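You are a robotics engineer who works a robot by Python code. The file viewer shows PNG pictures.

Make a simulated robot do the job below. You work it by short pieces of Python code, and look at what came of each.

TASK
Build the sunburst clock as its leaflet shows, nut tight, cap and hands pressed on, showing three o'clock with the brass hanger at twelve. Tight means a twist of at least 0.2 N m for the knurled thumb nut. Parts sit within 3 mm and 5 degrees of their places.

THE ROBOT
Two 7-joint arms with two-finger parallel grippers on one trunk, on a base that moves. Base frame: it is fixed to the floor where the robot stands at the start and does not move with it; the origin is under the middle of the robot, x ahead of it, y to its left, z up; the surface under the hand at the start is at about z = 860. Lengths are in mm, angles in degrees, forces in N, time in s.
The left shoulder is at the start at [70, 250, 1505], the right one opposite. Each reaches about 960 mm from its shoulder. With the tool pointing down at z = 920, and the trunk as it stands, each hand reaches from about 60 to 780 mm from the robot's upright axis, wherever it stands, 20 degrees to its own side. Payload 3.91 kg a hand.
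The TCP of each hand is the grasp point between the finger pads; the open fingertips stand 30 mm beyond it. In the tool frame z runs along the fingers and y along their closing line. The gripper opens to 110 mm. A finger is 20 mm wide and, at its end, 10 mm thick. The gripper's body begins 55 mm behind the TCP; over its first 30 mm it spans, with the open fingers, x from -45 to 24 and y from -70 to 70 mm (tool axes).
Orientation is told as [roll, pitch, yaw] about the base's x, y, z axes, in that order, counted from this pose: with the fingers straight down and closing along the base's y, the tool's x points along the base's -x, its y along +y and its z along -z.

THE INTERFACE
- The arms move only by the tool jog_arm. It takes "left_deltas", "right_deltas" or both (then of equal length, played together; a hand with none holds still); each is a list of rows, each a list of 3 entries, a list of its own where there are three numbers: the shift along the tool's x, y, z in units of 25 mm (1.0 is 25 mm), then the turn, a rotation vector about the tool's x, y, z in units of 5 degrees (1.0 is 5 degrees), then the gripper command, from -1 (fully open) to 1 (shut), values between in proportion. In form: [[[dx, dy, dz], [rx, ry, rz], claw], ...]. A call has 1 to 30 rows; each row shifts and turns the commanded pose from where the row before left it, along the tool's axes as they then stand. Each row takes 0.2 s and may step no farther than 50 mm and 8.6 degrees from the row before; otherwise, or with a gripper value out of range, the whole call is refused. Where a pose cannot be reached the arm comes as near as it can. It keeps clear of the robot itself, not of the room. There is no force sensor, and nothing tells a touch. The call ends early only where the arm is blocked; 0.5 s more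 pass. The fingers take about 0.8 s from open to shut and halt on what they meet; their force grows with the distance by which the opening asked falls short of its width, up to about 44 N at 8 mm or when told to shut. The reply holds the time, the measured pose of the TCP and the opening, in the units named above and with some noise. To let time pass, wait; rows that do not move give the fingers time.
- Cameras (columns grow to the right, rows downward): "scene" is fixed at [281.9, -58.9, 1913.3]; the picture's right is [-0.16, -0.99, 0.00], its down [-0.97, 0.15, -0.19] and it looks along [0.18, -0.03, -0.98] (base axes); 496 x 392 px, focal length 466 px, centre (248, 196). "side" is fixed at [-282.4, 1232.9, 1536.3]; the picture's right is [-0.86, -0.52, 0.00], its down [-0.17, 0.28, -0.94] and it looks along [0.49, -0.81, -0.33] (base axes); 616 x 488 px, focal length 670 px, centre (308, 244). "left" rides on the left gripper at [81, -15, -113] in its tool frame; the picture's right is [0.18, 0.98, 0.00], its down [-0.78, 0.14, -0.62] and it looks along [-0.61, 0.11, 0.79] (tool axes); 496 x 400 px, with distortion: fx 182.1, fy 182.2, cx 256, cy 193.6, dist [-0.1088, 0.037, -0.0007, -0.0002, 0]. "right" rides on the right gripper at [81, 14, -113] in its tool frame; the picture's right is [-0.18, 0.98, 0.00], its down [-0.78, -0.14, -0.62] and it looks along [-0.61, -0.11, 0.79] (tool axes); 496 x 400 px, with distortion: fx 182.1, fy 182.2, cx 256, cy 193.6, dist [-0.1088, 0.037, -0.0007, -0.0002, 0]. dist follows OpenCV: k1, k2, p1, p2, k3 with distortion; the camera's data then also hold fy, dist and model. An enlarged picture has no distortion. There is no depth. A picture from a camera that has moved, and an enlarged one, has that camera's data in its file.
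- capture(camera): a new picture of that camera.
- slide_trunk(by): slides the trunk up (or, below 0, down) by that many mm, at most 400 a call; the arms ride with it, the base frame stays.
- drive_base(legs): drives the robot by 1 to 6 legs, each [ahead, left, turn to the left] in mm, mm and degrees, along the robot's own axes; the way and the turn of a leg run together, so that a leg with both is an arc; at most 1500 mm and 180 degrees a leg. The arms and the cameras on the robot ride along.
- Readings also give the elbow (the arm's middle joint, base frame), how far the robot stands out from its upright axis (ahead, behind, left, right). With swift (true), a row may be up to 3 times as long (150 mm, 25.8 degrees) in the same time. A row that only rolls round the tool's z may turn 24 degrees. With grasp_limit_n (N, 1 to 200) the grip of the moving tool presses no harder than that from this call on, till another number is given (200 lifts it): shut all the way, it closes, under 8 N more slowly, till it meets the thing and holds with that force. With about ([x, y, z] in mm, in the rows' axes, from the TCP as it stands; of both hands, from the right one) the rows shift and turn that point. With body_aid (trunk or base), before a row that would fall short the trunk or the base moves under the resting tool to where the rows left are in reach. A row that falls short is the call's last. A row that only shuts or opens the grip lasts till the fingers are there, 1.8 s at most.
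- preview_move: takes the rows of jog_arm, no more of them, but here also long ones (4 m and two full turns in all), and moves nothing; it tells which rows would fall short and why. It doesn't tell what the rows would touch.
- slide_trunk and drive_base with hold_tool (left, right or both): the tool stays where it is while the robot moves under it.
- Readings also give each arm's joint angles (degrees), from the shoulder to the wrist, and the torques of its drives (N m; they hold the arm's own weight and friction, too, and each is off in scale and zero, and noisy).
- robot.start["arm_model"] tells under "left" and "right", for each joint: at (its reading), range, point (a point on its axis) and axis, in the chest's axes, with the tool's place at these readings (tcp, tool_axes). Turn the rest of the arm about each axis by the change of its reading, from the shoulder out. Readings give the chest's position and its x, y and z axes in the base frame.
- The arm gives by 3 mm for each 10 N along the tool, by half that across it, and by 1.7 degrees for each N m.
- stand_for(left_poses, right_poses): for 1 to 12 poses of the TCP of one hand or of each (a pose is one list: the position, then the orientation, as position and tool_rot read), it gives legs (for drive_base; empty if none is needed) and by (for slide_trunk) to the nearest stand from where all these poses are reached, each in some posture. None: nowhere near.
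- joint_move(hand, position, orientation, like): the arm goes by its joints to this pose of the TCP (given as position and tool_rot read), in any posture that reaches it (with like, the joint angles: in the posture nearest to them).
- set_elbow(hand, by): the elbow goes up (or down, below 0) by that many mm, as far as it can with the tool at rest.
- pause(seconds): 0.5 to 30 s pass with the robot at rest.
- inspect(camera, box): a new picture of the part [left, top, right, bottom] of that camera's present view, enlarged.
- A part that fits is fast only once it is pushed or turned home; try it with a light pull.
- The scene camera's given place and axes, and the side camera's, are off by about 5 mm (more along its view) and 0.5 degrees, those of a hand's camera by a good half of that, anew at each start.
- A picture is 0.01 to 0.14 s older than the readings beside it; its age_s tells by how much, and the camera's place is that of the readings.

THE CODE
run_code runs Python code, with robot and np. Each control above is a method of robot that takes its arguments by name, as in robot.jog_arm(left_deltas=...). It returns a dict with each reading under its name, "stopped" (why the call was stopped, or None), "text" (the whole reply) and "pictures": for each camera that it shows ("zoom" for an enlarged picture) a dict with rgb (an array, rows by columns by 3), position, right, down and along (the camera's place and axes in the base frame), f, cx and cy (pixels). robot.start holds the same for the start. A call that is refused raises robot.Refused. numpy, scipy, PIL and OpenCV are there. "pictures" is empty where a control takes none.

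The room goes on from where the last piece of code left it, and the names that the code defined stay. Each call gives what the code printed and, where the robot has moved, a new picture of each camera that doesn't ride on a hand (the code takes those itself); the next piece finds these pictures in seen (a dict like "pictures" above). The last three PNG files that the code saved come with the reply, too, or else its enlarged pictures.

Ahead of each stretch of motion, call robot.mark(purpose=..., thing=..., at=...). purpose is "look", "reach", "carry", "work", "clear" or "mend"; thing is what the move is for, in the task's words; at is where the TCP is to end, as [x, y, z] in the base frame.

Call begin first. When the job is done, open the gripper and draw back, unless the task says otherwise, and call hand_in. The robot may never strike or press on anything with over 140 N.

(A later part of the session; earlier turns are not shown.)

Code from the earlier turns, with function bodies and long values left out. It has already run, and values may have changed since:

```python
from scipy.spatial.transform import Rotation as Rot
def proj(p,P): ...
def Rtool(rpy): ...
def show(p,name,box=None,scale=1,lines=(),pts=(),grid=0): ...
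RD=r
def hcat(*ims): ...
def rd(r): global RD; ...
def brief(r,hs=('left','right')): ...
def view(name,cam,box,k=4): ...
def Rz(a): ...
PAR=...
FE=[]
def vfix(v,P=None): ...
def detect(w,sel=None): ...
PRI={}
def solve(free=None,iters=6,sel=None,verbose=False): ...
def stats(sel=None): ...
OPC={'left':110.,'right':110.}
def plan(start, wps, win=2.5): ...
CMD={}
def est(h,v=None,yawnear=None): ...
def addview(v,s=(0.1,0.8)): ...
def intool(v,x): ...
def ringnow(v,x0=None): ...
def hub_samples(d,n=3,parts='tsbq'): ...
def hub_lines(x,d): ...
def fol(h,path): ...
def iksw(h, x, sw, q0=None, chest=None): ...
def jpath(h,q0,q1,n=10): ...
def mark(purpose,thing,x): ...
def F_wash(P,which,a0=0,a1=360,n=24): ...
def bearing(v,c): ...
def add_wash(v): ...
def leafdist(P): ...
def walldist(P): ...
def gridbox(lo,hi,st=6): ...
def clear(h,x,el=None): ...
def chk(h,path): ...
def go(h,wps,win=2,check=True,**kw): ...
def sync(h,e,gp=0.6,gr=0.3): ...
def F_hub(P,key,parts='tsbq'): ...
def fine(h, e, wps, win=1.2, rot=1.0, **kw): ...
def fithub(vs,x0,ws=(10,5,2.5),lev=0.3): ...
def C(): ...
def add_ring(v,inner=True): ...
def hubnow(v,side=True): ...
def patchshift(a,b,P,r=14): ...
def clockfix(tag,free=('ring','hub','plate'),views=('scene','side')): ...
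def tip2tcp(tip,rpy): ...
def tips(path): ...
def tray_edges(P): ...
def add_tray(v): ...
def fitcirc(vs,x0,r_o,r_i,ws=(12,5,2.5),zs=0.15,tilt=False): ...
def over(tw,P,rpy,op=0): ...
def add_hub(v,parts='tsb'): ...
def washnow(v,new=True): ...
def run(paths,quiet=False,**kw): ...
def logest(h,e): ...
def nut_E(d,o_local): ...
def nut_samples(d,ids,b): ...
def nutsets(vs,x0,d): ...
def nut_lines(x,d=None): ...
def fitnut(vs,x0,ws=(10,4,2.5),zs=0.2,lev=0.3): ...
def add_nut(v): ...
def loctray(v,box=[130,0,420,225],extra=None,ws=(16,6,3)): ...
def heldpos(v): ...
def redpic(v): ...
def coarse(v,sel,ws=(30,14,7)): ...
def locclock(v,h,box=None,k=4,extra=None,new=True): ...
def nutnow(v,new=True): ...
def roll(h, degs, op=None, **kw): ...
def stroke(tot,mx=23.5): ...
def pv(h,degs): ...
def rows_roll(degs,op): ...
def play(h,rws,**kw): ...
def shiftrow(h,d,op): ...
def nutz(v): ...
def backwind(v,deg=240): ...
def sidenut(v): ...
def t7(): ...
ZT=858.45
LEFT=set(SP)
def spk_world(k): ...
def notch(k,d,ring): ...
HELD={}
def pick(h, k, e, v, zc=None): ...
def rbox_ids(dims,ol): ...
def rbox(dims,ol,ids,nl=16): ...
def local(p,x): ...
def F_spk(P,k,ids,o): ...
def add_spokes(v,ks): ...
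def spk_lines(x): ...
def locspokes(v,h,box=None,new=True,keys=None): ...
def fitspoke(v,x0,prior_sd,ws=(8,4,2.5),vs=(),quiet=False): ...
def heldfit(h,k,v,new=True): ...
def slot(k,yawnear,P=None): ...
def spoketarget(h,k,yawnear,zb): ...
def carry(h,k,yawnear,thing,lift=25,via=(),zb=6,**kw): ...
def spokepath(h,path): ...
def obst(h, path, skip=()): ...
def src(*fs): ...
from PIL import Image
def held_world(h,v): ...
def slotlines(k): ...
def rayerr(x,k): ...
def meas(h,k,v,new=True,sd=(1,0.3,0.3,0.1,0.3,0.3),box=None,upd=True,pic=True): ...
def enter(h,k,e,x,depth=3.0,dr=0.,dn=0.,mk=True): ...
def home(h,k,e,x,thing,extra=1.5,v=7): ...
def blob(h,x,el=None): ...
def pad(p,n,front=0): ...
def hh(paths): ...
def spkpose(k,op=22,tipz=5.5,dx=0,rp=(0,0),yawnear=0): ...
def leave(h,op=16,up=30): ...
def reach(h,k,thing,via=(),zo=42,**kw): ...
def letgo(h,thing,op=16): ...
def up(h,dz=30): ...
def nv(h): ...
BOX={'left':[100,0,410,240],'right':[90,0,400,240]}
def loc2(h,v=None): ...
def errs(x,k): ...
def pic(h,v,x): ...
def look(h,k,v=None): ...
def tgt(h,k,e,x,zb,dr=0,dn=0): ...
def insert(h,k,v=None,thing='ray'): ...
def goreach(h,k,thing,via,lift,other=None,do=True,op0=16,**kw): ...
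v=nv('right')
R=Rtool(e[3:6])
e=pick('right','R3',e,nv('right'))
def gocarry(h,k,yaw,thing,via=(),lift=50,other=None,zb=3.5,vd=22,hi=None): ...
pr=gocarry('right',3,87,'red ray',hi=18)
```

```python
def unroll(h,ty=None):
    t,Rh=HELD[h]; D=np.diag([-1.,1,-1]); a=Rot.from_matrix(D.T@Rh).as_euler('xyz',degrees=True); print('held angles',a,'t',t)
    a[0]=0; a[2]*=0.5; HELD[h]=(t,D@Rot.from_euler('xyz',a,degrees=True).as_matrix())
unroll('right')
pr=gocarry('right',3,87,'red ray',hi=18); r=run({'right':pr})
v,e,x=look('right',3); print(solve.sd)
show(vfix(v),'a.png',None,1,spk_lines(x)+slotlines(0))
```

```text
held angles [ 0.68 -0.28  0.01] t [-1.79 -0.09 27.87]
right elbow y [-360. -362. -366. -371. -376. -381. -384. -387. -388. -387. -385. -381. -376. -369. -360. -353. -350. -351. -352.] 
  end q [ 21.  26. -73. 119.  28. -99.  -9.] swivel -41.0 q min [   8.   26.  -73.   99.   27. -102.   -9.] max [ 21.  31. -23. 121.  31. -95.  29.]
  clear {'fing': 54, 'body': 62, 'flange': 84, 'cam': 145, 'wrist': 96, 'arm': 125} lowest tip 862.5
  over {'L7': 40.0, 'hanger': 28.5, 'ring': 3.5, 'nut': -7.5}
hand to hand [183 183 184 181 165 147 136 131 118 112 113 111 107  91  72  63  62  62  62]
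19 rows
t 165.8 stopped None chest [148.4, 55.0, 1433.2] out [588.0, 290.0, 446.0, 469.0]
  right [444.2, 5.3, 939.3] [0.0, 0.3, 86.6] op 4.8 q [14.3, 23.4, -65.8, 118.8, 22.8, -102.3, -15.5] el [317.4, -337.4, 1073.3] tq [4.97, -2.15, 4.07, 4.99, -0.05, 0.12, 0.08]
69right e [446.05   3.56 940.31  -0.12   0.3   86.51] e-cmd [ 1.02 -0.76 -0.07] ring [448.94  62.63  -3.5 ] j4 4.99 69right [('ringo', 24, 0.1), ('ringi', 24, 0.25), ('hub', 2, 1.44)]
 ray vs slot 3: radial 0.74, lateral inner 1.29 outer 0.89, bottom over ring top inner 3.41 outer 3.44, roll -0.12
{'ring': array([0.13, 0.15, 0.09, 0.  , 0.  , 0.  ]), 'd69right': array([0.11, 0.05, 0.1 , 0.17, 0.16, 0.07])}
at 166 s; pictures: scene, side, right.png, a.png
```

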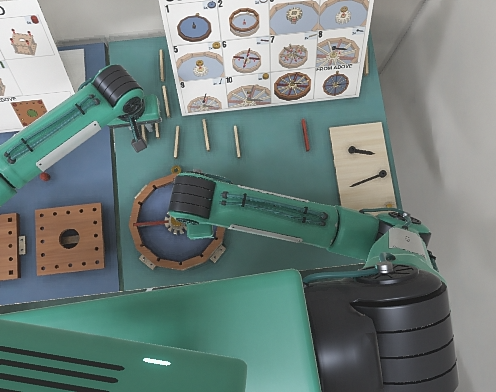

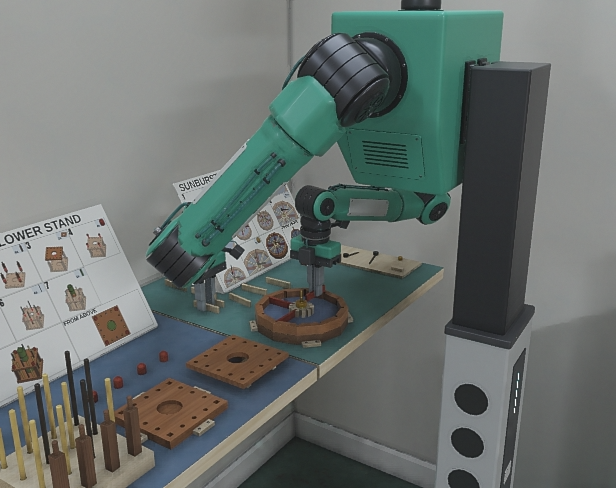

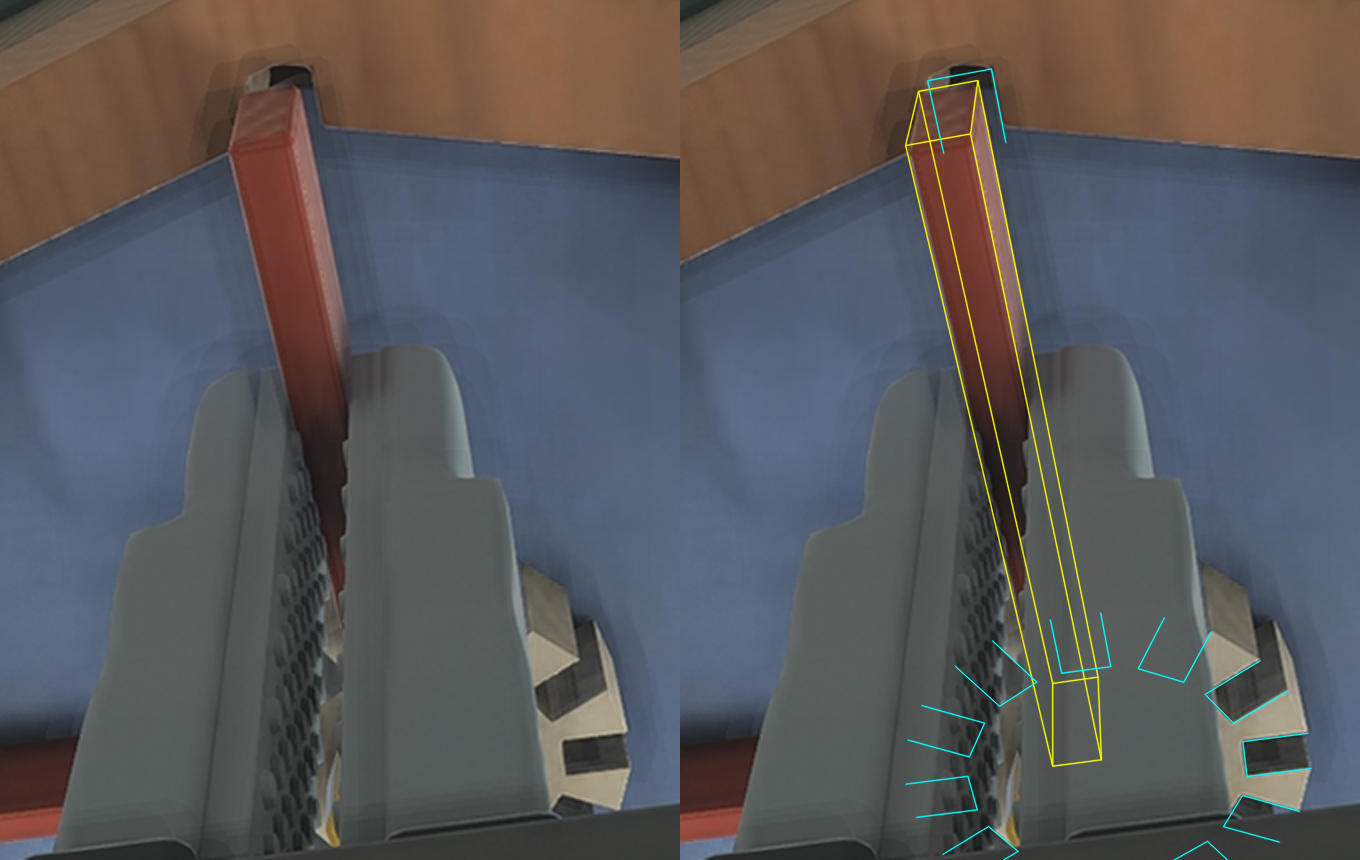

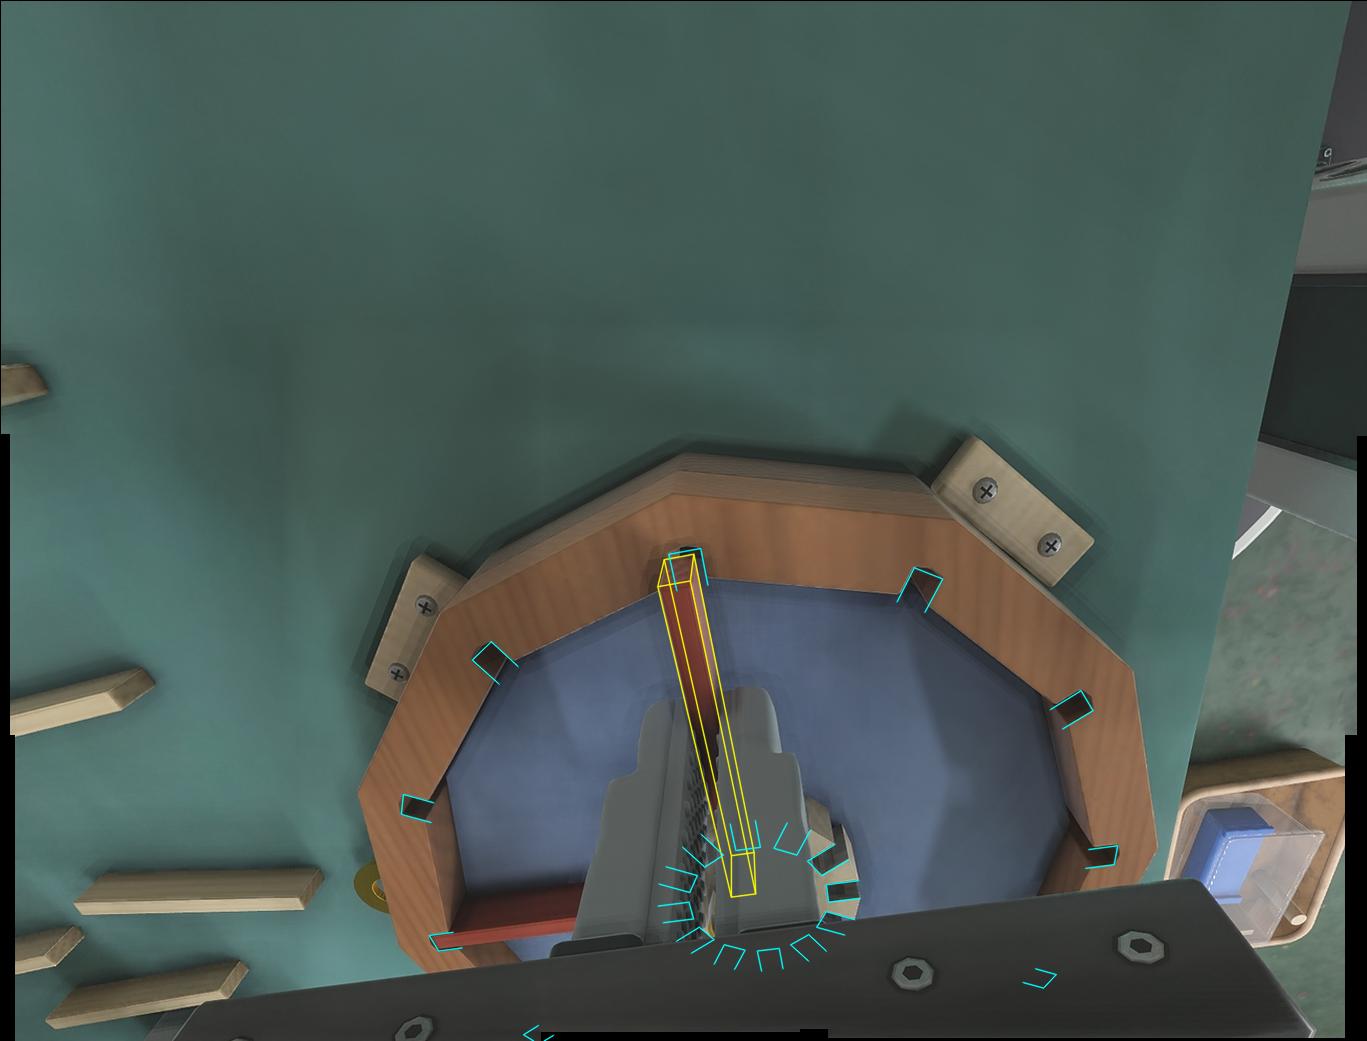

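```python
PAR['ring'][:3]=[448.82,62.60,-3.49]
def loc2(h,v=None):
    new=v is None; v=v or nv(h)
    import io,contextlib
    with contextlib.redirect_stdout(io.StringIO()): locclock(v,h,BOX[h],extra=lambda v:add_hub(v,'t'),new=new)
    nh=sum(f['ok'].sum() for f in FE if f['v']==v and f['tag']=='hub')
    if nh<15: FE[:]=[f for f in FE if not(f['v']==v and f['tag']=='hub')]
    PRI['ring']=(PAR['ring'].copy(),np.array([.15,.15,.1,1e-3,1e-3,1e-3]))
    for w in(2.5,2): detect(w,lambda f:f['v']==v); solve(['d'+v]+(['ring'] if nh>=15 else []),4,sel=lambda f:f['v']==v)
    e=est(h,v); print(v,'e',e[:6],'e-cmd',(e-CMD[h])[:3],'ring',PAR['ring'][:3],'j4',RD[h+'_joint torques'][3],end=' '); stats(lambda f:f['v']==v); return v,e
v,e,x=insert('right',3,None,'red ray')
```

```text
70right e [445.93   3.53 940.3   -0.13   0.31  86.53] e-cmd [ 0.89 -0.78 -0.08] ring [448.82  62.6   -3.49] j4 4.99 70right [('ringo', 24, 0.1), ('ringi', 24, 0.25)]
 ray vs slot 3: radial 0.75, lateral inner 1.16 outer 0.88, bottom over ring top inner 3.40 outer 3.44, roll -0.13
71right e [445.28   4.59 938.16  -0.09   0.22  87.05] e-cmd [ 1.17 -0.51 -0.11] ring [448.82  62.6   -3.49] j4 5.1 71right [('ringo', 24, 0.15), ('ringi', 24, 0.27)]
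 ray vs slot 3: radial -0.33, lateral inner 0.07 outer 0.48, bottom over ring top inner 1.32 outer 1.23, roll -0.09
72right e [445.07   3.84 933.1    0.04   0.29  86.62] e-cmd [ 1.22 -1.   -0.89] ring [448.82  62.6   -3.49] j4 5.42 72right [('ringo', 24, 0.15), ('ringi', 24, 0.26)]
 ray vs slot 3: radial 0.48, lateral inner 0.11 outer -0.04, bottom over ring top inner -3.78 outer -3.78, roll 0.04
t 168.5 stopped None chest [148.2, 54.9, 1433.3] out [588.0, 290.0, 446.0, 470.0]
  right [443.3, 5.6, 921.0] [0.1, 0.1, 86.5] op 4.8 q [13.6, 23.6, -66.5, 116.3, 21.9, -99.4, -16.0] el [307.5, -336.9, 1073.0] tq [4.64, -1.6, 3.6, 4.09, 0.02, 0.22, 0.01]
73right e [445.08   4.11 921.42  -0.01   0.32  86.61] e-cmd [ 1.23 -0.72  1.1 ] ring [448.82  62.6   -3.49] j4 4.09 73right [('ringo', 20, 0.13), ('ringi', 24, 0.25)]
 ray vs slot 3: radial 0.22, lateral inner 0.15 outer -0.02, bottom over ring top inner -15.48 outer -15.44, roll -0.01
at 169 s; pictures: scene, side, right.png
```

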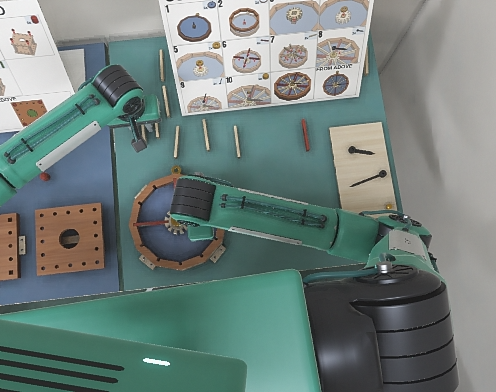

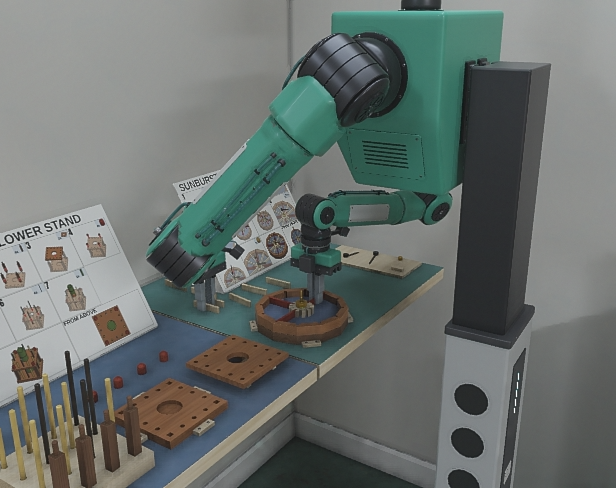

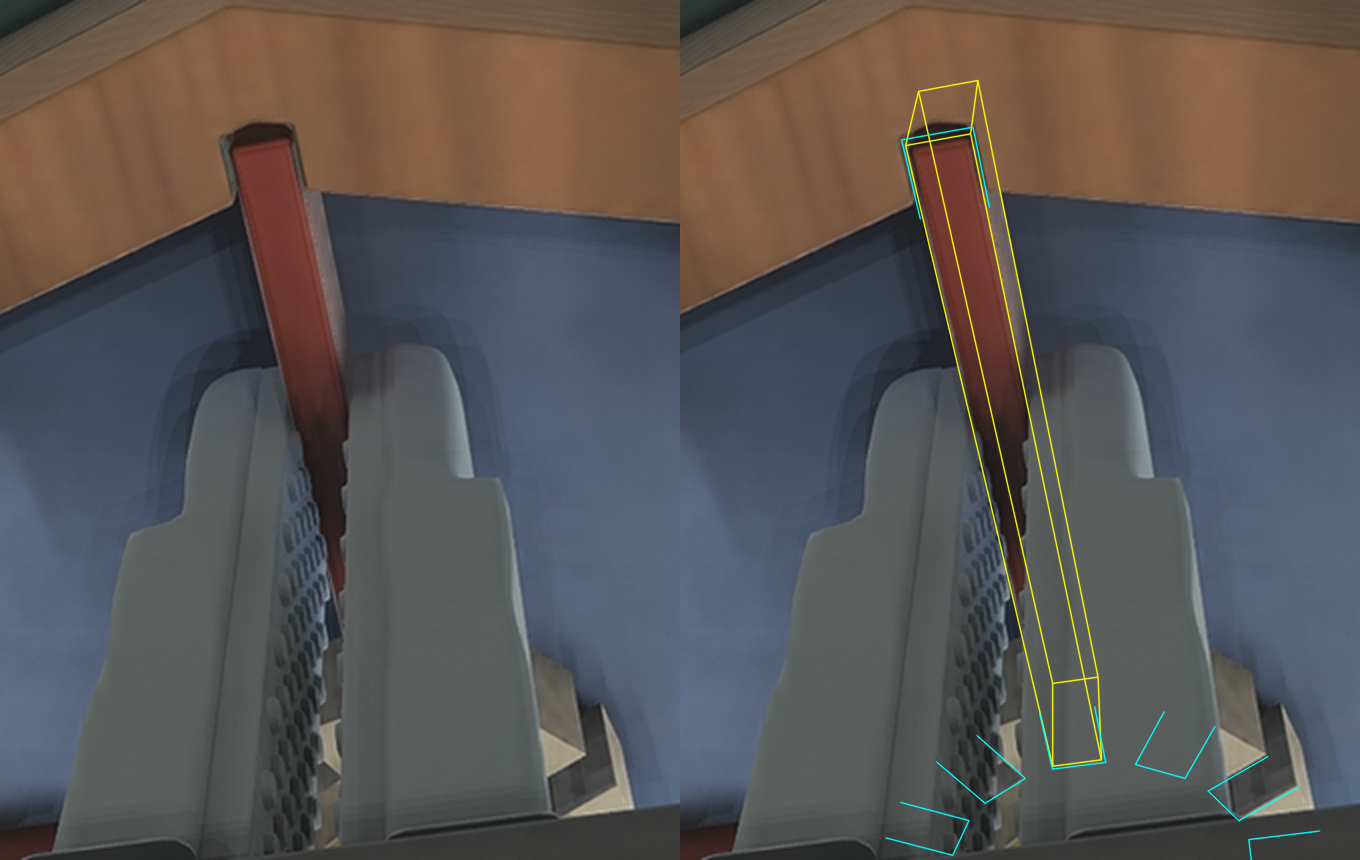

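```python
sync('right',e,0.5,0.3)
pr=goreach('right','R4','red ray',[],34,tipz=5)
letgo('right','red ray'); mark('reach','red ray',pr[-1]); r=run({'right':pr})
def seeray(h,k,box=None,keys=None):
    v=nv(h); view(v,h,box or ([100,0,400,225]),4); e=locspokes(v,h,new=False,keys=keys)
    R=Rtool(e[3:6]); print('ray in tool',R.T@(spk_world(k)[:3]-e[:3]),'tip',tips([e])[0][2]-ZT)
    show(vfix(v),h+'2.png',[150,250,1250,1000],0.8,sum([spk_lines(spk_world(j)) for j in LEFT if np.linalg.norm(PAR[j][:2]-e[:2])<160],[])); return v,e
vr,er=seeray('right','R4'); vl,el=seeray('left','L1')
```

```text
tracking error [ 1.23 -0.72  1.1  -0.12 -0.01 -0.02]
right elbow y [-338. -339. -344. -357. -372. -384. -396. -405. -413. -419. -424. -427. -429. -430. -428. -425. -423. -421. -421.] 
  end q [  8.  36. -29. 100.  35. -89.  30.] swivel -50.0 q min [   8.   24.  -67.  100.   23. -103.  -16.] max [ 15.  37. -28. 121.  37. -89.  31.]
  clear {'fing': 68, 'body': 72, 'flange': 95, 'cam': 156, 'wrist': 107, 'arm': 82} lowest tip 863.4
  over {'ring': 6.4, 'hanger': 31.4}
hand to hand [ 62  62  65  79 102 119 125 132 136 148 163 173 190 211 225 226 226 226 226]
opened 15.6
19 rows
t 173.2 stopped None chest [148.7, 54.3, 1432.5] out [588.0, 290.0, 445.0, 537.0]
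  right [605.4, -250.7, 896.3] [-0.2, 0.0, -1.1] op 21.4 q [4.7, 31.5, -23.0, 100.9, 30.5, -92.0, 26.4] el [262.8, -400.4, 1090.6] tq [6.68, 5.7, 5.79, 4.93, -0.01, 0.12, 0.11]
74right est [ 604.21 -249.52  895.15   -0.29   -0.04   -1.05   22.  ] sd [0.13 0.15 0.06 0.09 0.08 0.22] e-cmd [-3.12  0.93 -0.3  -0.29 -0.04  0.03]
74right [('R4', 36, 0.31)]
ray in tool [-3.12 -0.73 28.71] tip 4.705047987412854
75left est [679.59 117.59 894.97  -0.27  -0.19  -0.89  22.  ] sd [0.08 0.08 0.03 0.07 0.04 0.08] e-cmd [-0.29 -0.73 -0.98 -0.27 -0.19 -0.13]
75left [('L3', 17, 0.34), ('L1', 36, 0.27), ('L2', 18, 0.19), ('L5', 36, 0.29)]
ray in tool [-0.18  0.87 28.51] tip 4.516933432896508
at 173 s; pictures: scene, side, right2.png, left2.png
```

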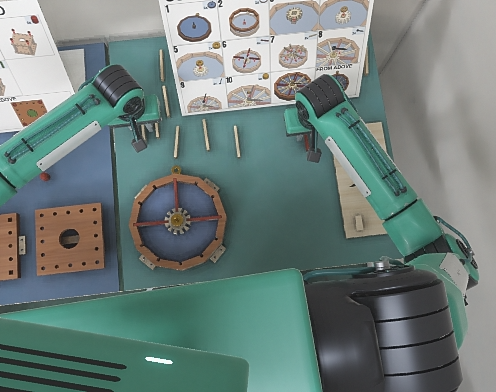

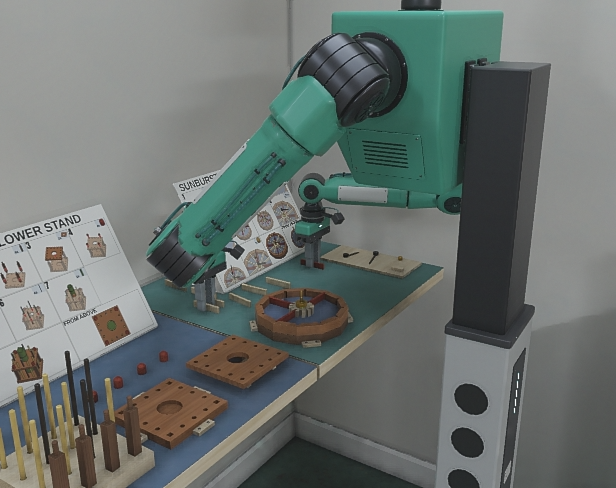

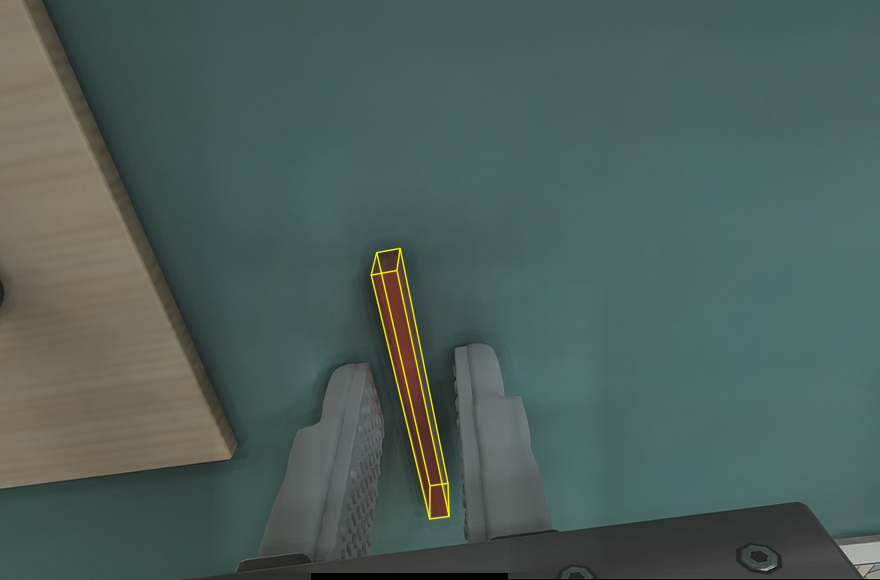

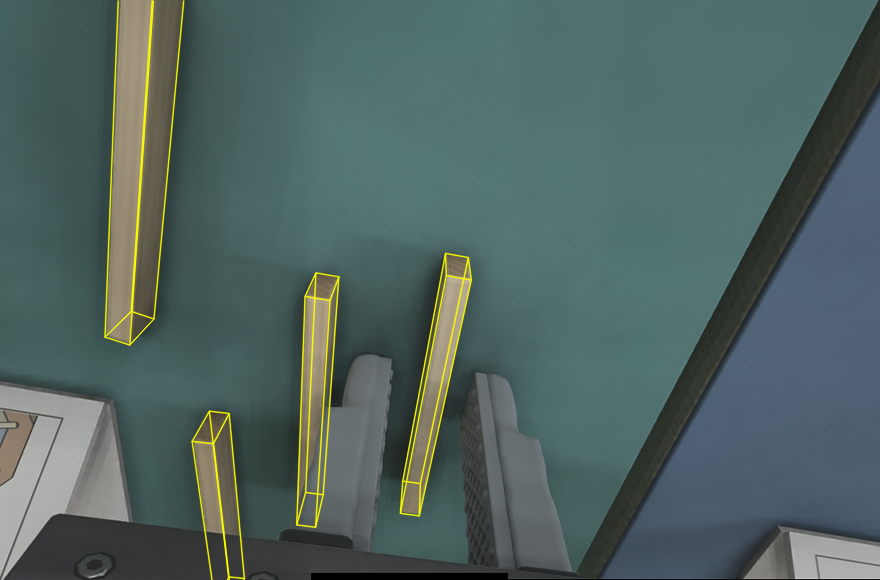

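```python
TY={'left':0.1,'right':-0.1}
def heldfit2(h,t0,R0,sd=(0.5,0.15,0.15,0.03,0.15,0.15),v=None):
    if v is None: v=nv(h); view(v,h,[190,90,330,225],5); addview(v)
    HELD[h]=(np.array([t0[0],TY[h],t0[2]]),R0); x,d=fitspoke(v,held_world(h,v),list(sd),ws=(8,4,2.5)); HELD[h]=intool(v,x)
    print('held',HELD[h][0],'angles',Rot.from_matrix(np.diag([-1.,1,-1])@HELD[h][1]).as_euler('xyz',degrees=True),'change',d)
    p=vfix(v); q=proj(p,x[:3])[0]; b=[q[0]-200,q[1]-290,q[0]+200,q[1]+150]; Image.fromarray(hcat(show(p,None,b,1.5),show(p,None,b,1.5,spk_lines(x)))).save(h+'.png')
def pre(h,k,v):
    t,Rh=intool(v,spk_world(k)); D=np.diag([-1.,1,-1]); a=Rot.from_matrix(D.T@Rh).as_euler('xyz',degrees=True); print(h,'before grip',t,a)
    return t,D@Rot.from_euler('y',a[1],degrees=True).as_matrix()
pr_,pl_=pre('right','R4',vr),pre('left','L1',vl)
mark('reach','red ray',CMD['right'])
r=rd(robot.jog_arm(left_deltas=[[[0,0,0],[0,0,0],1]],right_deltas=[[[0,0,0],[0,0,0],1]])); brief(r)
for h in CMD: CMD[h][6]=0; OPC[h]=0
LEFT.discard('R4'); LEFT.discard('L1')
heldfit2('right',*pr_); heldfit2('left',*pl_)
sync('right',er,0.5,0.3); sync('left',el,0.5,0.3)
pr=gocarry('right',6,-3,'red ray',hi=16,via=[(np.array([420,-30,958,0,0,-3,0]),42)]); print(pr.round(0))
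```

```text
right before grip [-3.12 -0.73 28.71] [ 0.29  0.04 -0.03]
left before grip [-0.18  0.87 28.51] [0.27 0.19 0.13]
t 173.9 stopped None chest [148.8, 54.3, 1432.5] out [588.0, 290.0, 445.0, 537.0]
  left [679.6, 117.7, 895.3] [-0.3, 0.0, -0.7] op 4.8 q [39.5, 19.2, -69.3, 82.5, 43.4, -83.4, 56.1] el [465.2, 418.9, 1143.6] tq [16.69, 0.06, 4.85, 4.98, -0.1, -0.12, 0.13]
  right [605.4, -251.1, 896.2] [-0.2, 0.1, -1.1] op 4.5 q [4.7, 31.6, -23.0, 100.9, 30.6, -92.0, 26.3] el [262.8, -400.4, 1090.6] tq [6.78, 6.49, 5.73, 4.92, 0.04, 0.03, 0.03]
n [27] of [27] mad px 0.09
held [-3.19 -0.16 28.66] angles [ 0.72  0.07 -0.02] change [ 0.07 -0.06  0.05  0.72  0.03 -0.02]
n [29] of [29] mad px 0.11
held [-0.14  0.04 28.42] angles [-0.02  0.21 -0.04] change [-0.04 -0.06  0.1  -0.02  0.02 -0.04]
  tracking error [-3.12  0.93 -0.3  -0.29 -0.04  0.03]
  tracking error [-0.29 -0.73 -0.98 -0.27 -0.19 -0.13]
right elbow y [-399. -401. -405. -405. -398. -389. -377. -364. -349. -331. -307. -278. -251. -240. -241. -242.] 
  end q [  -2.    9.  -59.  117.    2. -109.   64.] swivel -4.0 q min [  -3.    9.  -59.  101.    2. -111.   26.] max [  5.  33. -22. 126.  32. -93.  64.]
  clear {'fing': 70, 'body': 75, 'flange': 98, 'cam': 159, 'wrist': 110, 'arm': 107} lowest tip 863.3
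  over {'hanger': 28.5, 'ring': 3.5, 'nut': -7.5}
hand to hand [225 226 227 218 195 171 155 130 112 104 103 106 115 121 121 121]
[[ 606. -250.  895.   -0.   -0.   -1.    0.]
 [ 606. -250.  900.   -0.   -0.   -1.    0.]
 [ 606. -250.  913.   -0.   -0.   -1.    0.]
 [ 606. -250.  931.   -0.   -0.   -1.    0.]
 [ 596. -239.  943.   -0.   -0.   -1.    0.]
 [ 574. -212.  947.   -0.   -0.   -1.    0.]
 [ 547. -180.  949.   -0.   -0.   -2.    0.]
 [ 520. -149.  951.   -0.   -0.   -2.    0.]
 [ 493. -117.  953.   -0.   -0.   -2.    0.]
 [ 466.  -85.  955.   -0.   -0.   -3.    0.]
 [ 440.  -53.  957.   -0.   -0.   -3.    0.]
 [ 419.  -19.  958.   -0.   -0.   -3.    0.]
 [ 404.   18.  958.   -0.   -0.   -3.    0.]
 [ 394.   51.  955.   -1.   -0.   -3.    0.]
 [ 389.   66.  949.   -1.   -0.   -3.    0.]
 [ 389.   67.  943.   -1.   -0.   -3.    0.]
 [ 389.   67.  941.   -1.   -0.   -3.    0.]]
at 174 s; pictures: scene, side, right.png, left.png
```

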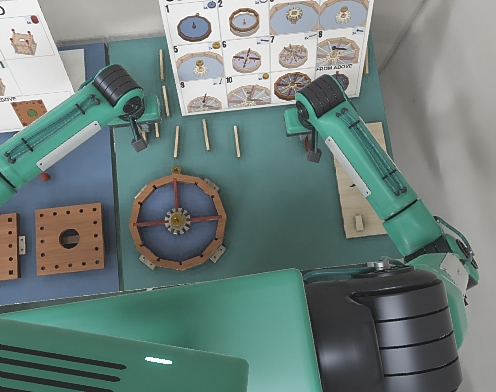

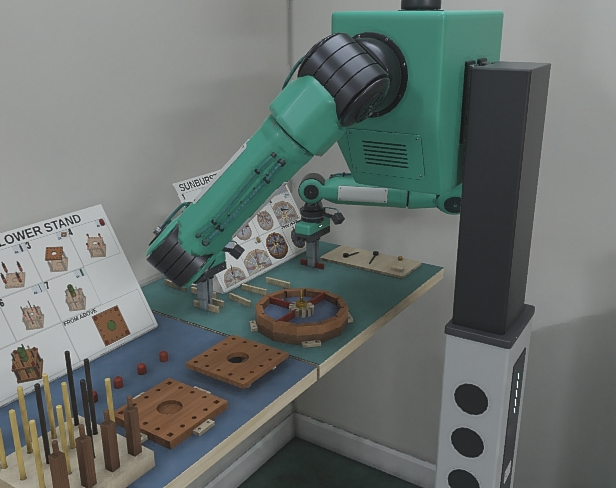

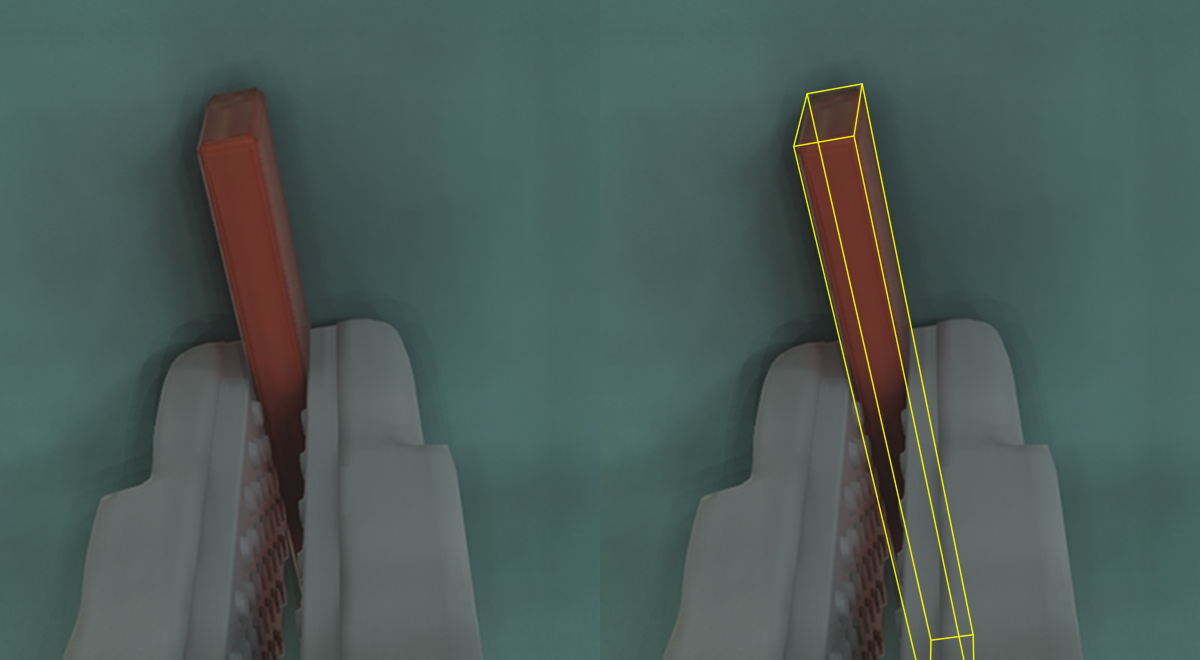

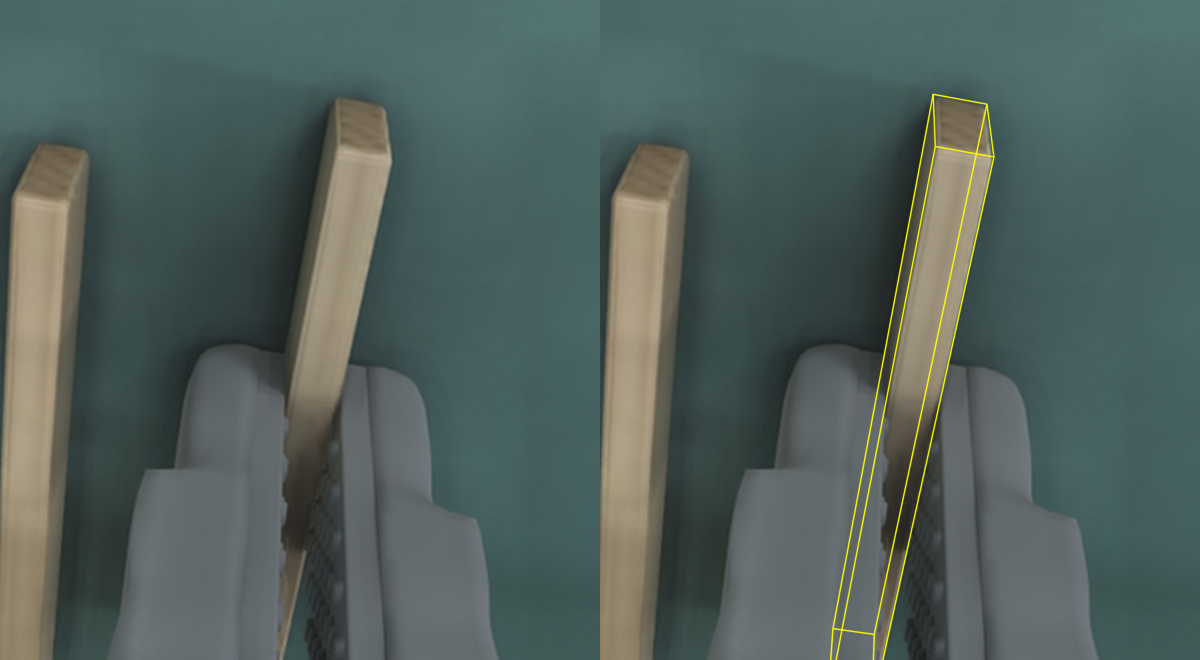

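```python
pr=gocarry('right',6,-3,'red ray',hi=14,via=[(np.array([400,0,958,0,0,-3,0]),42)]); r=run({'right':pr})
v,e,x=look('right',6)
show(vfix(v),'a.png',None,0.8,spk_lines(x)+slotlines(0))
```

```text
right elbow y [-399. -401. -405. -405. -398. -388. -377. -363. -348. -330. -310. -283. -254. -241. -241. -242.] 
  end q [  -3.    9.  -59.  117.    2. -109.   64.] swivel -3.0 q min [  -4.    9.  -59.  101.    2. -111.   26.] max [  5.  33. -22. 126.  32. -93.  64.]
  clear {'fing': 70, 'body': 75, 'flange': 98, 'cam': 159, 'wrist': 110, 'arm': 107} lowest tip 863.3
  over {'hanger': 28.5, 'ring': 3.5, 'nut': -7.5}
hand to hand [225 226 227 218 195 171 154 129 110 101 104 111 117 121 121 121]
16 rows
t 177.4 stopped None chest [148.4, 54.9, 1432.3] out [588.0, 290.0, 446.0, 357.0]
  right [389.7, 67.5, 940.9] [-0.5, 0.2, -3.2] op 4.5 q [-6.9, 6.0, -54.6, 117.0, -2.6, -108.6, 57.3] el [178.6, -219.9, 1035.9] tq [0.47, -8.01, -0.35, 5.69, 0.01, 0.11, 0.06]
78right e [390.1   68.35 940.41  -0.63   0.14  -3.12] e-cmd [ 1.34  1.36 -0.75] ring [448.82  62.6   -3.49] j4 5.69 78right [('ringo', 24, 0.16), ('ringi', 24, 0.27)]
 ray vs slot 6: radial -1.14, lateral inner -1.47 outer -1.50, bottom over ring top inner 2.61 outer 2.88, roll 0.08
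at 177 s; pictures: scene, side, right.png, a.png
```

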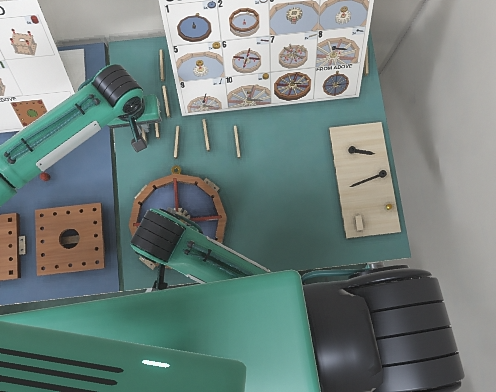

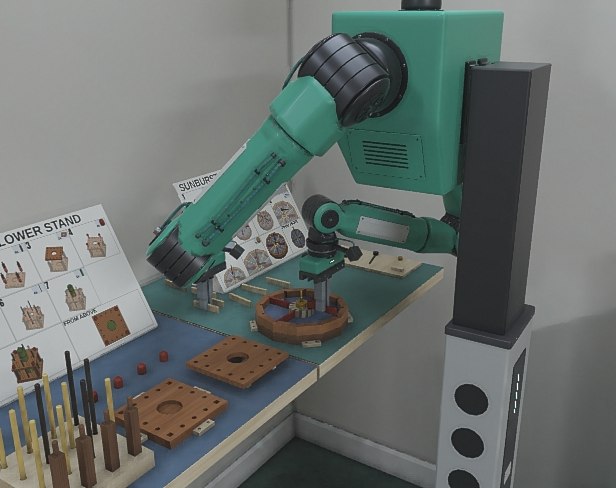

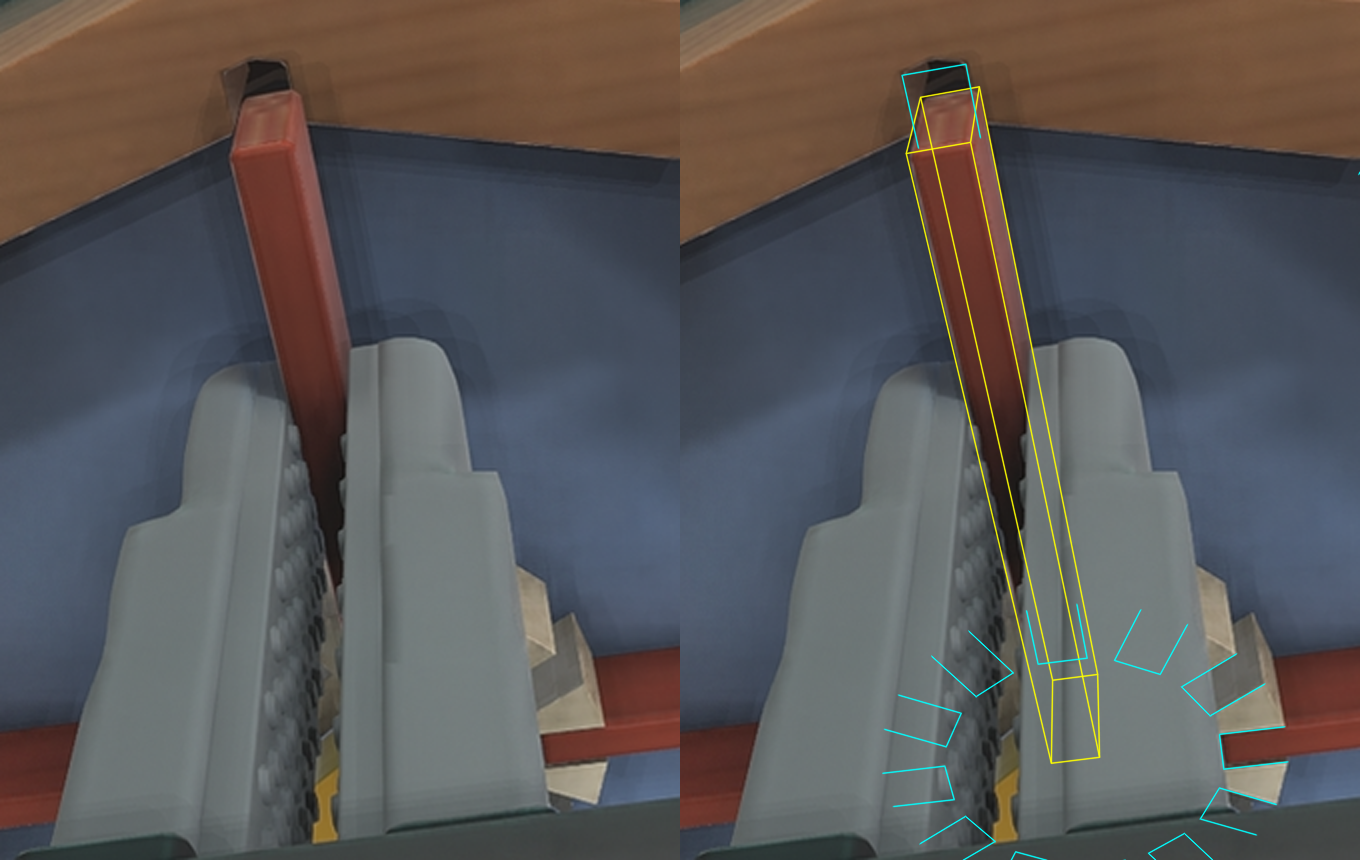

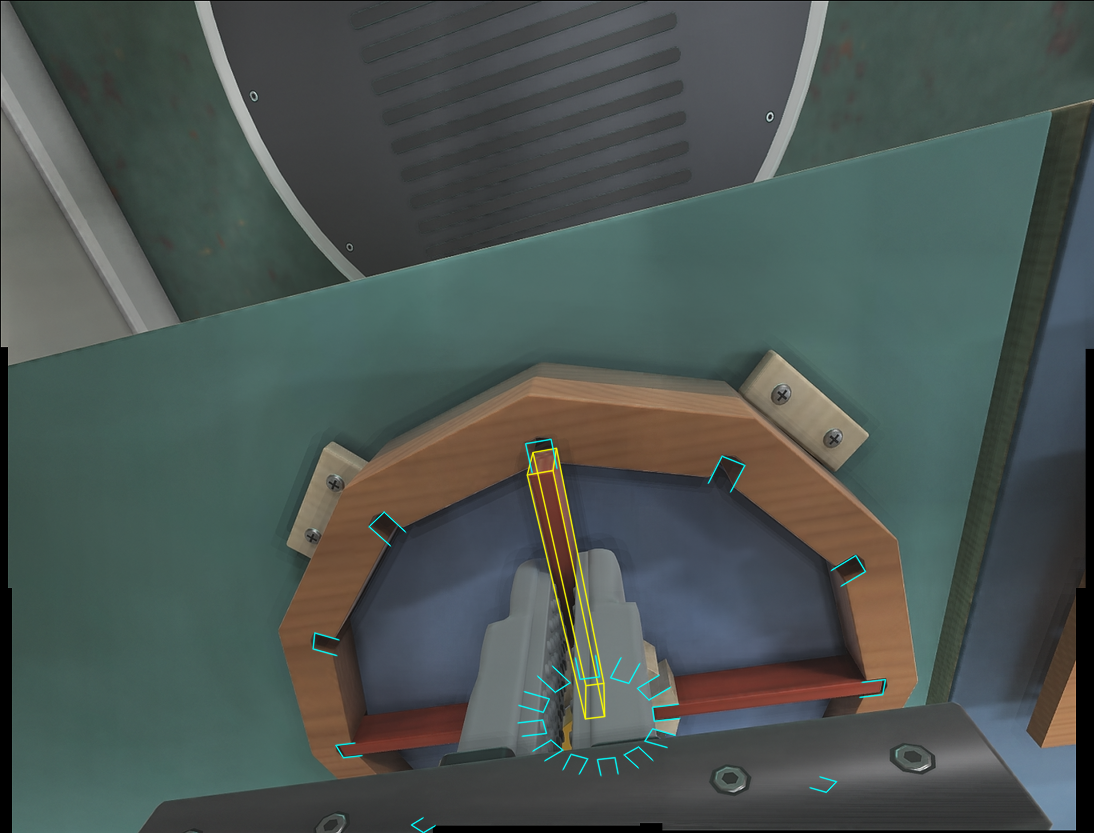

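```python
v,e,x=insert('right',6,v,'red ray')
```

```text
78right e [390.1   68.35 940.41  -0.63   0.14  -3.12] e-cmd [ 1.34  1.36 -0.75] ring [448.82  62.6   -3.49] j4 5.69 78right [('ringo', 24, 0.16), ('ringi', 24, 0.27)]
 ray vs slot 6: radial -1.14, lateral inner -1.47 outer -1.50, bottom over ring top inner 2.61 outer 2.88, roll 0.08
79right e [389.2   66.27 938.79  -0.72  -0.33  -3.12] e-cmd [ 1.79  0.66 -0.91] ring [448.82  62.6   -3.49] j4 5.99 79right [('ringo', 24, 0.13), ('ringi', 24, 0.24)]
 ray vs slot 6: radial -0.65, lateral inner 0.72 outer 0.68, bottom over ring top inner 1.32 outer 0.98, roll -0.00
80right e [388.45  67.25 934.28  -1.18  -0.1   -3.15] e-cmd [ 1.49  0.91 -1.28] ring [448.82  62.6   -3.49] j4 5.32 80right [('ringo', 23, 0.15), ('ringi', 24, 0.28)]
 ray vs slot 6: radial 0.30, lateral inner 0.09 outer 0.02, bottom over ring top inner -3.35 outer -3.38, roll -0.46
t 180.2 stopped None chest [148.2, 54.7, 1432.4] out [588.0, 290.0, 446.0, 360.0]
  right [387.4, 66.7, 921.4] [-1.2, -0.2, -3.4] op 4.5 q [-7.5, 6.5, -54.7, 114.7, -3.2, -105.8, 57.5] el [174.6, -219.7, 1034.9] tq [0.4, -8.11, -0.79, 4.91, 0.28, 0.15, -0.07]
81right e [388.39  67.   921.73  -1.08  -0.08  -3.18] e-cmd [1.42 0.67 0.25] ring [448.82  62.6   -3.49] j4 4.91 81right [('ringo', 19, 0.15), ('ringi', 24, 0.26)]
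 ray vs slot 6: radial 0.37, lateral inner 0.30 outer 0.19, bottom over ring top inner -15.92 outer -15.93, roll -0.37
at 180 s; pictures: scene, side, right.png
```

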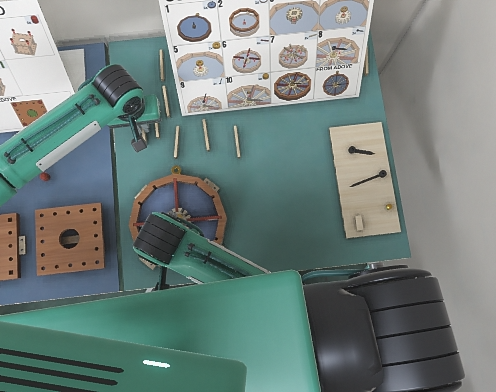

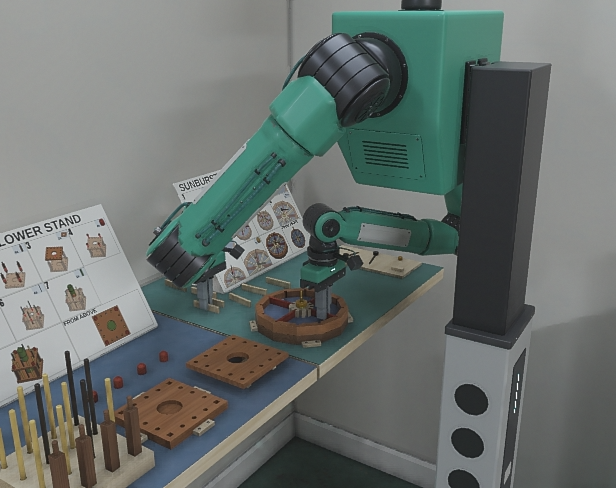

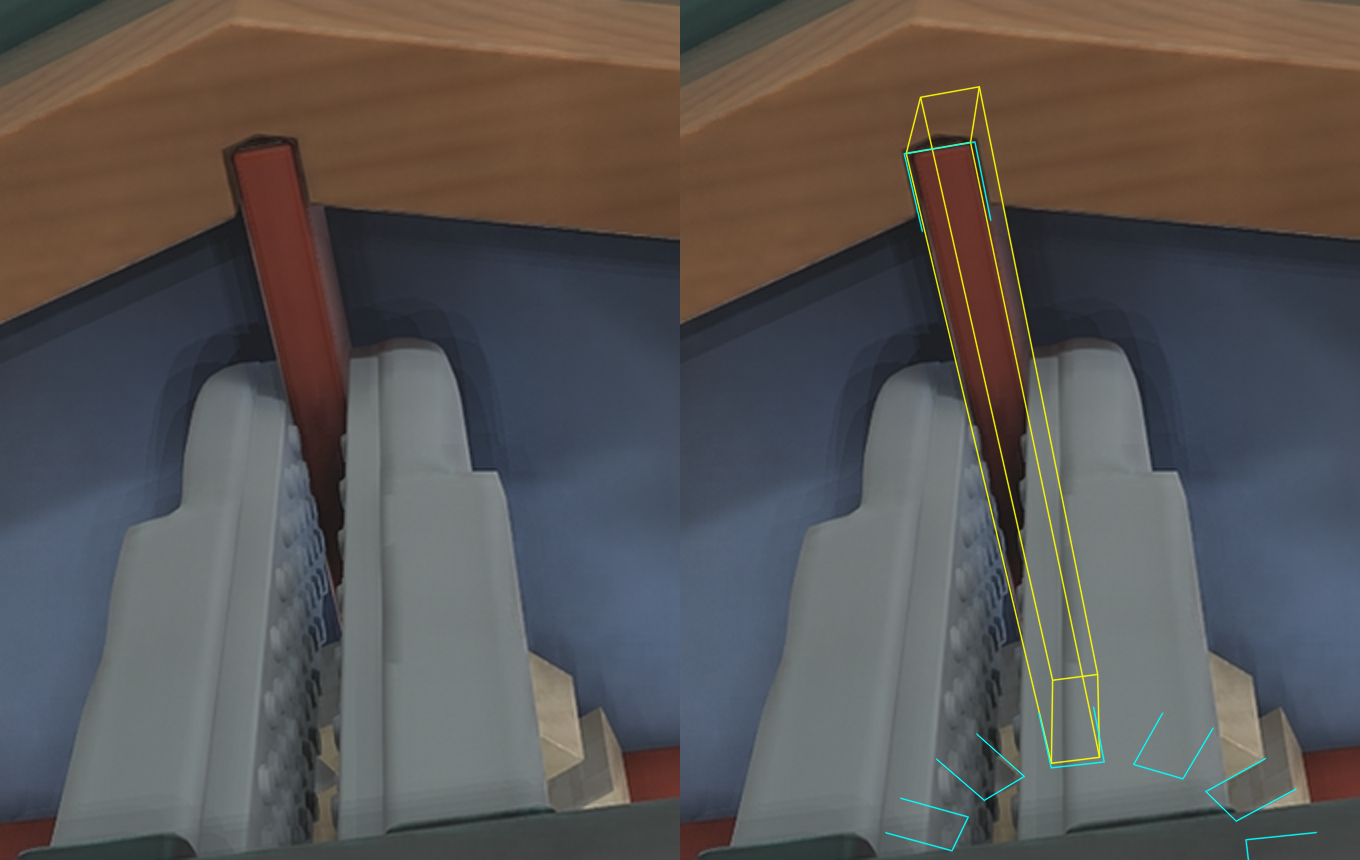

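```python
sync('right',e,0.5,0.3)
s=CMD['right'].copy(); s[6]=16; b=s.copy(); b[2]+=34
pr=plan(s,[(b,20)]+reach('right','L7','pale ray',via=[(np.array([425,0,955,0,0,-3,18]),42)],tipz=5),2); chk('right',pr); obst('right',pr[2:],skip=['L7'])
w=carry('left',11,27,'pale ray',lift=46,zb=3.5); ov=w[-1][0].copy(); ov[2]+=14; pl=pad(plan(CMD['left'],w[:-2]+[(ov,36),w[-1]],2),0,3); chk('left',pl); obst('left',pl)
hh({'left':pl,'right':pr}); print(len(pl),len(pr)); print(pl.round(0))
Image.fromarray(np.zeros((8,8,3),np.uint8)).save('n.png')
```

```text
tracking error [ 1.42  0.67  0.25 -0.33 -0.06 -0.14]
right elbow y [-223. -220. -227. -249. -267. -277. -285. -293. -301. -305. -307. -307. -307. -307.] 
  end q [ 12.  18. -36.  97.  22. -97.  39.] swivel -29.0 q min [  -7.    6.  -55.   97.   -3. -111.   39.] max [ 13.  18. -35. 122.  22. -97.  57.]
  clear {'fing': 66, 'body': 71, 'flange': 93, 'cam': 154, 'wrist': 105, 'arm': 140} lowest tip 863.4
  over {'ring': 7.7, 'hanger': 32.7}
left elbow y [417. 417. 417. 418. 421. 425. 430. 435. 438. 440. 439. 438. 439. 440. 440.] 
  end q [ 26.  22. -71. 112.  32. -98. 101.] swivel 44.0 q min [  26.   19.  -71.   82.   32. -100.   56.] max [ 41.  22. -68. 112.  45. -84. 101.]
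  clear {'fing': 79, 'body': 37, 'flange': 84, 'cam': 125, 'wrist': 86, 'arm': 122} lowest tip 863.5
  over {'hanger': 28.5, 'ring': 3.5, 'nut': -7.5}
hand to hand [118 122 113  95  75  57  46  36  33  44  56  60  60  60  60]
16 15
[[680. 118. 895.  -0.  -0.  -1.   0.]
 [680. 118. 895.  -0.  -0.  -1.   0.]
 [680. 118. 895.  -0.  -0.  -1.   0.]
 [680. 118. 895.  -0.  -0.  -1.   0.]
 [680. 118. 900.  -0.  -0.  -1.   0.]
 [680. 118. 912.  -0.  -0.  -1.   0.]
 [679. 118. 929.  -0.  -0.  -1.   0.]
 [664. 115. 940.  -0.  -0.   1.   0.]
 [634. 110. 945.  -0.  -0.   6.   0.]
 [600. 105. 947.  -0.  -0.  11.   0.]
 [566.  99. 950.  -0.  -0.  16.   0.]
 [531.  93. 953.  -0.  -0.  22.   0.]
 [507.  89. 952.   0.  -0.  25.   0.]
 [500.  88. 948.   0.  -0.  26.   0.]
 [500.  88. 943.   0.  -0.  26.   0.]
 [500.  88. 941.   0.  -0.  26.   0.]]
at 180 s; pictures: n.png
```

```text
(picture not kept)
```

```python
letgo('right','red ray'); mark('carry','pale ray',pl[-1]-[0,0,19.5,0,0,0,0]); r=run({'left':pl,'right':pr})
v,e,x=look('left',11)
show(vfix(v),'a.png',None,0.8,spk_lines(x)+slotlines(0))
```

```text
opened 15.6
15 rows
t 184.6 stopped None chest [148.3, 55.4, 1433.3] out [525.0, 290.0, 458.0, 426.0]
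  left [498.2, 89.4, 941.2] [0.0, 0.0, 26.6] op 4.8 q [24.5, 22.1, -69.5, 111.8, 30.7, -98.7, 99.6] el [380.2, 438.1, 1093.6] tq [10.26, -0.11, 3.37, 6.37, -0.06, 0.04, 0.07]
  right [614.0, -93.2, 894.5] [0.1, 0.2, -1.8] op 21.5 q [10.4, 15.6, -32.5, 97.5, 19.0, -97.6, 35.4] el [299.3, -290.0, 1055.8] tq [7.9, -1.62, 3.57, 5.38, 0.01, 0.11, 0.08]
82left e [498.58  88.52 940.92  -0.21  -0.16  26.6 ] e-cmd [-0.94  0.55  0.01] ring [448.65  62.61  -3.49] j4 6.37 82left [('ringo', 53, 0.14), ('hub', 36, 0.23)]
 ray vs slot 11: radial -0.55, lateral inner 0.61 outer 0.84, bottom over ring top inner 3.54 outer 3.47, roll -0.23
at 185 s; pictures: scene, side, left.png, a.png
```

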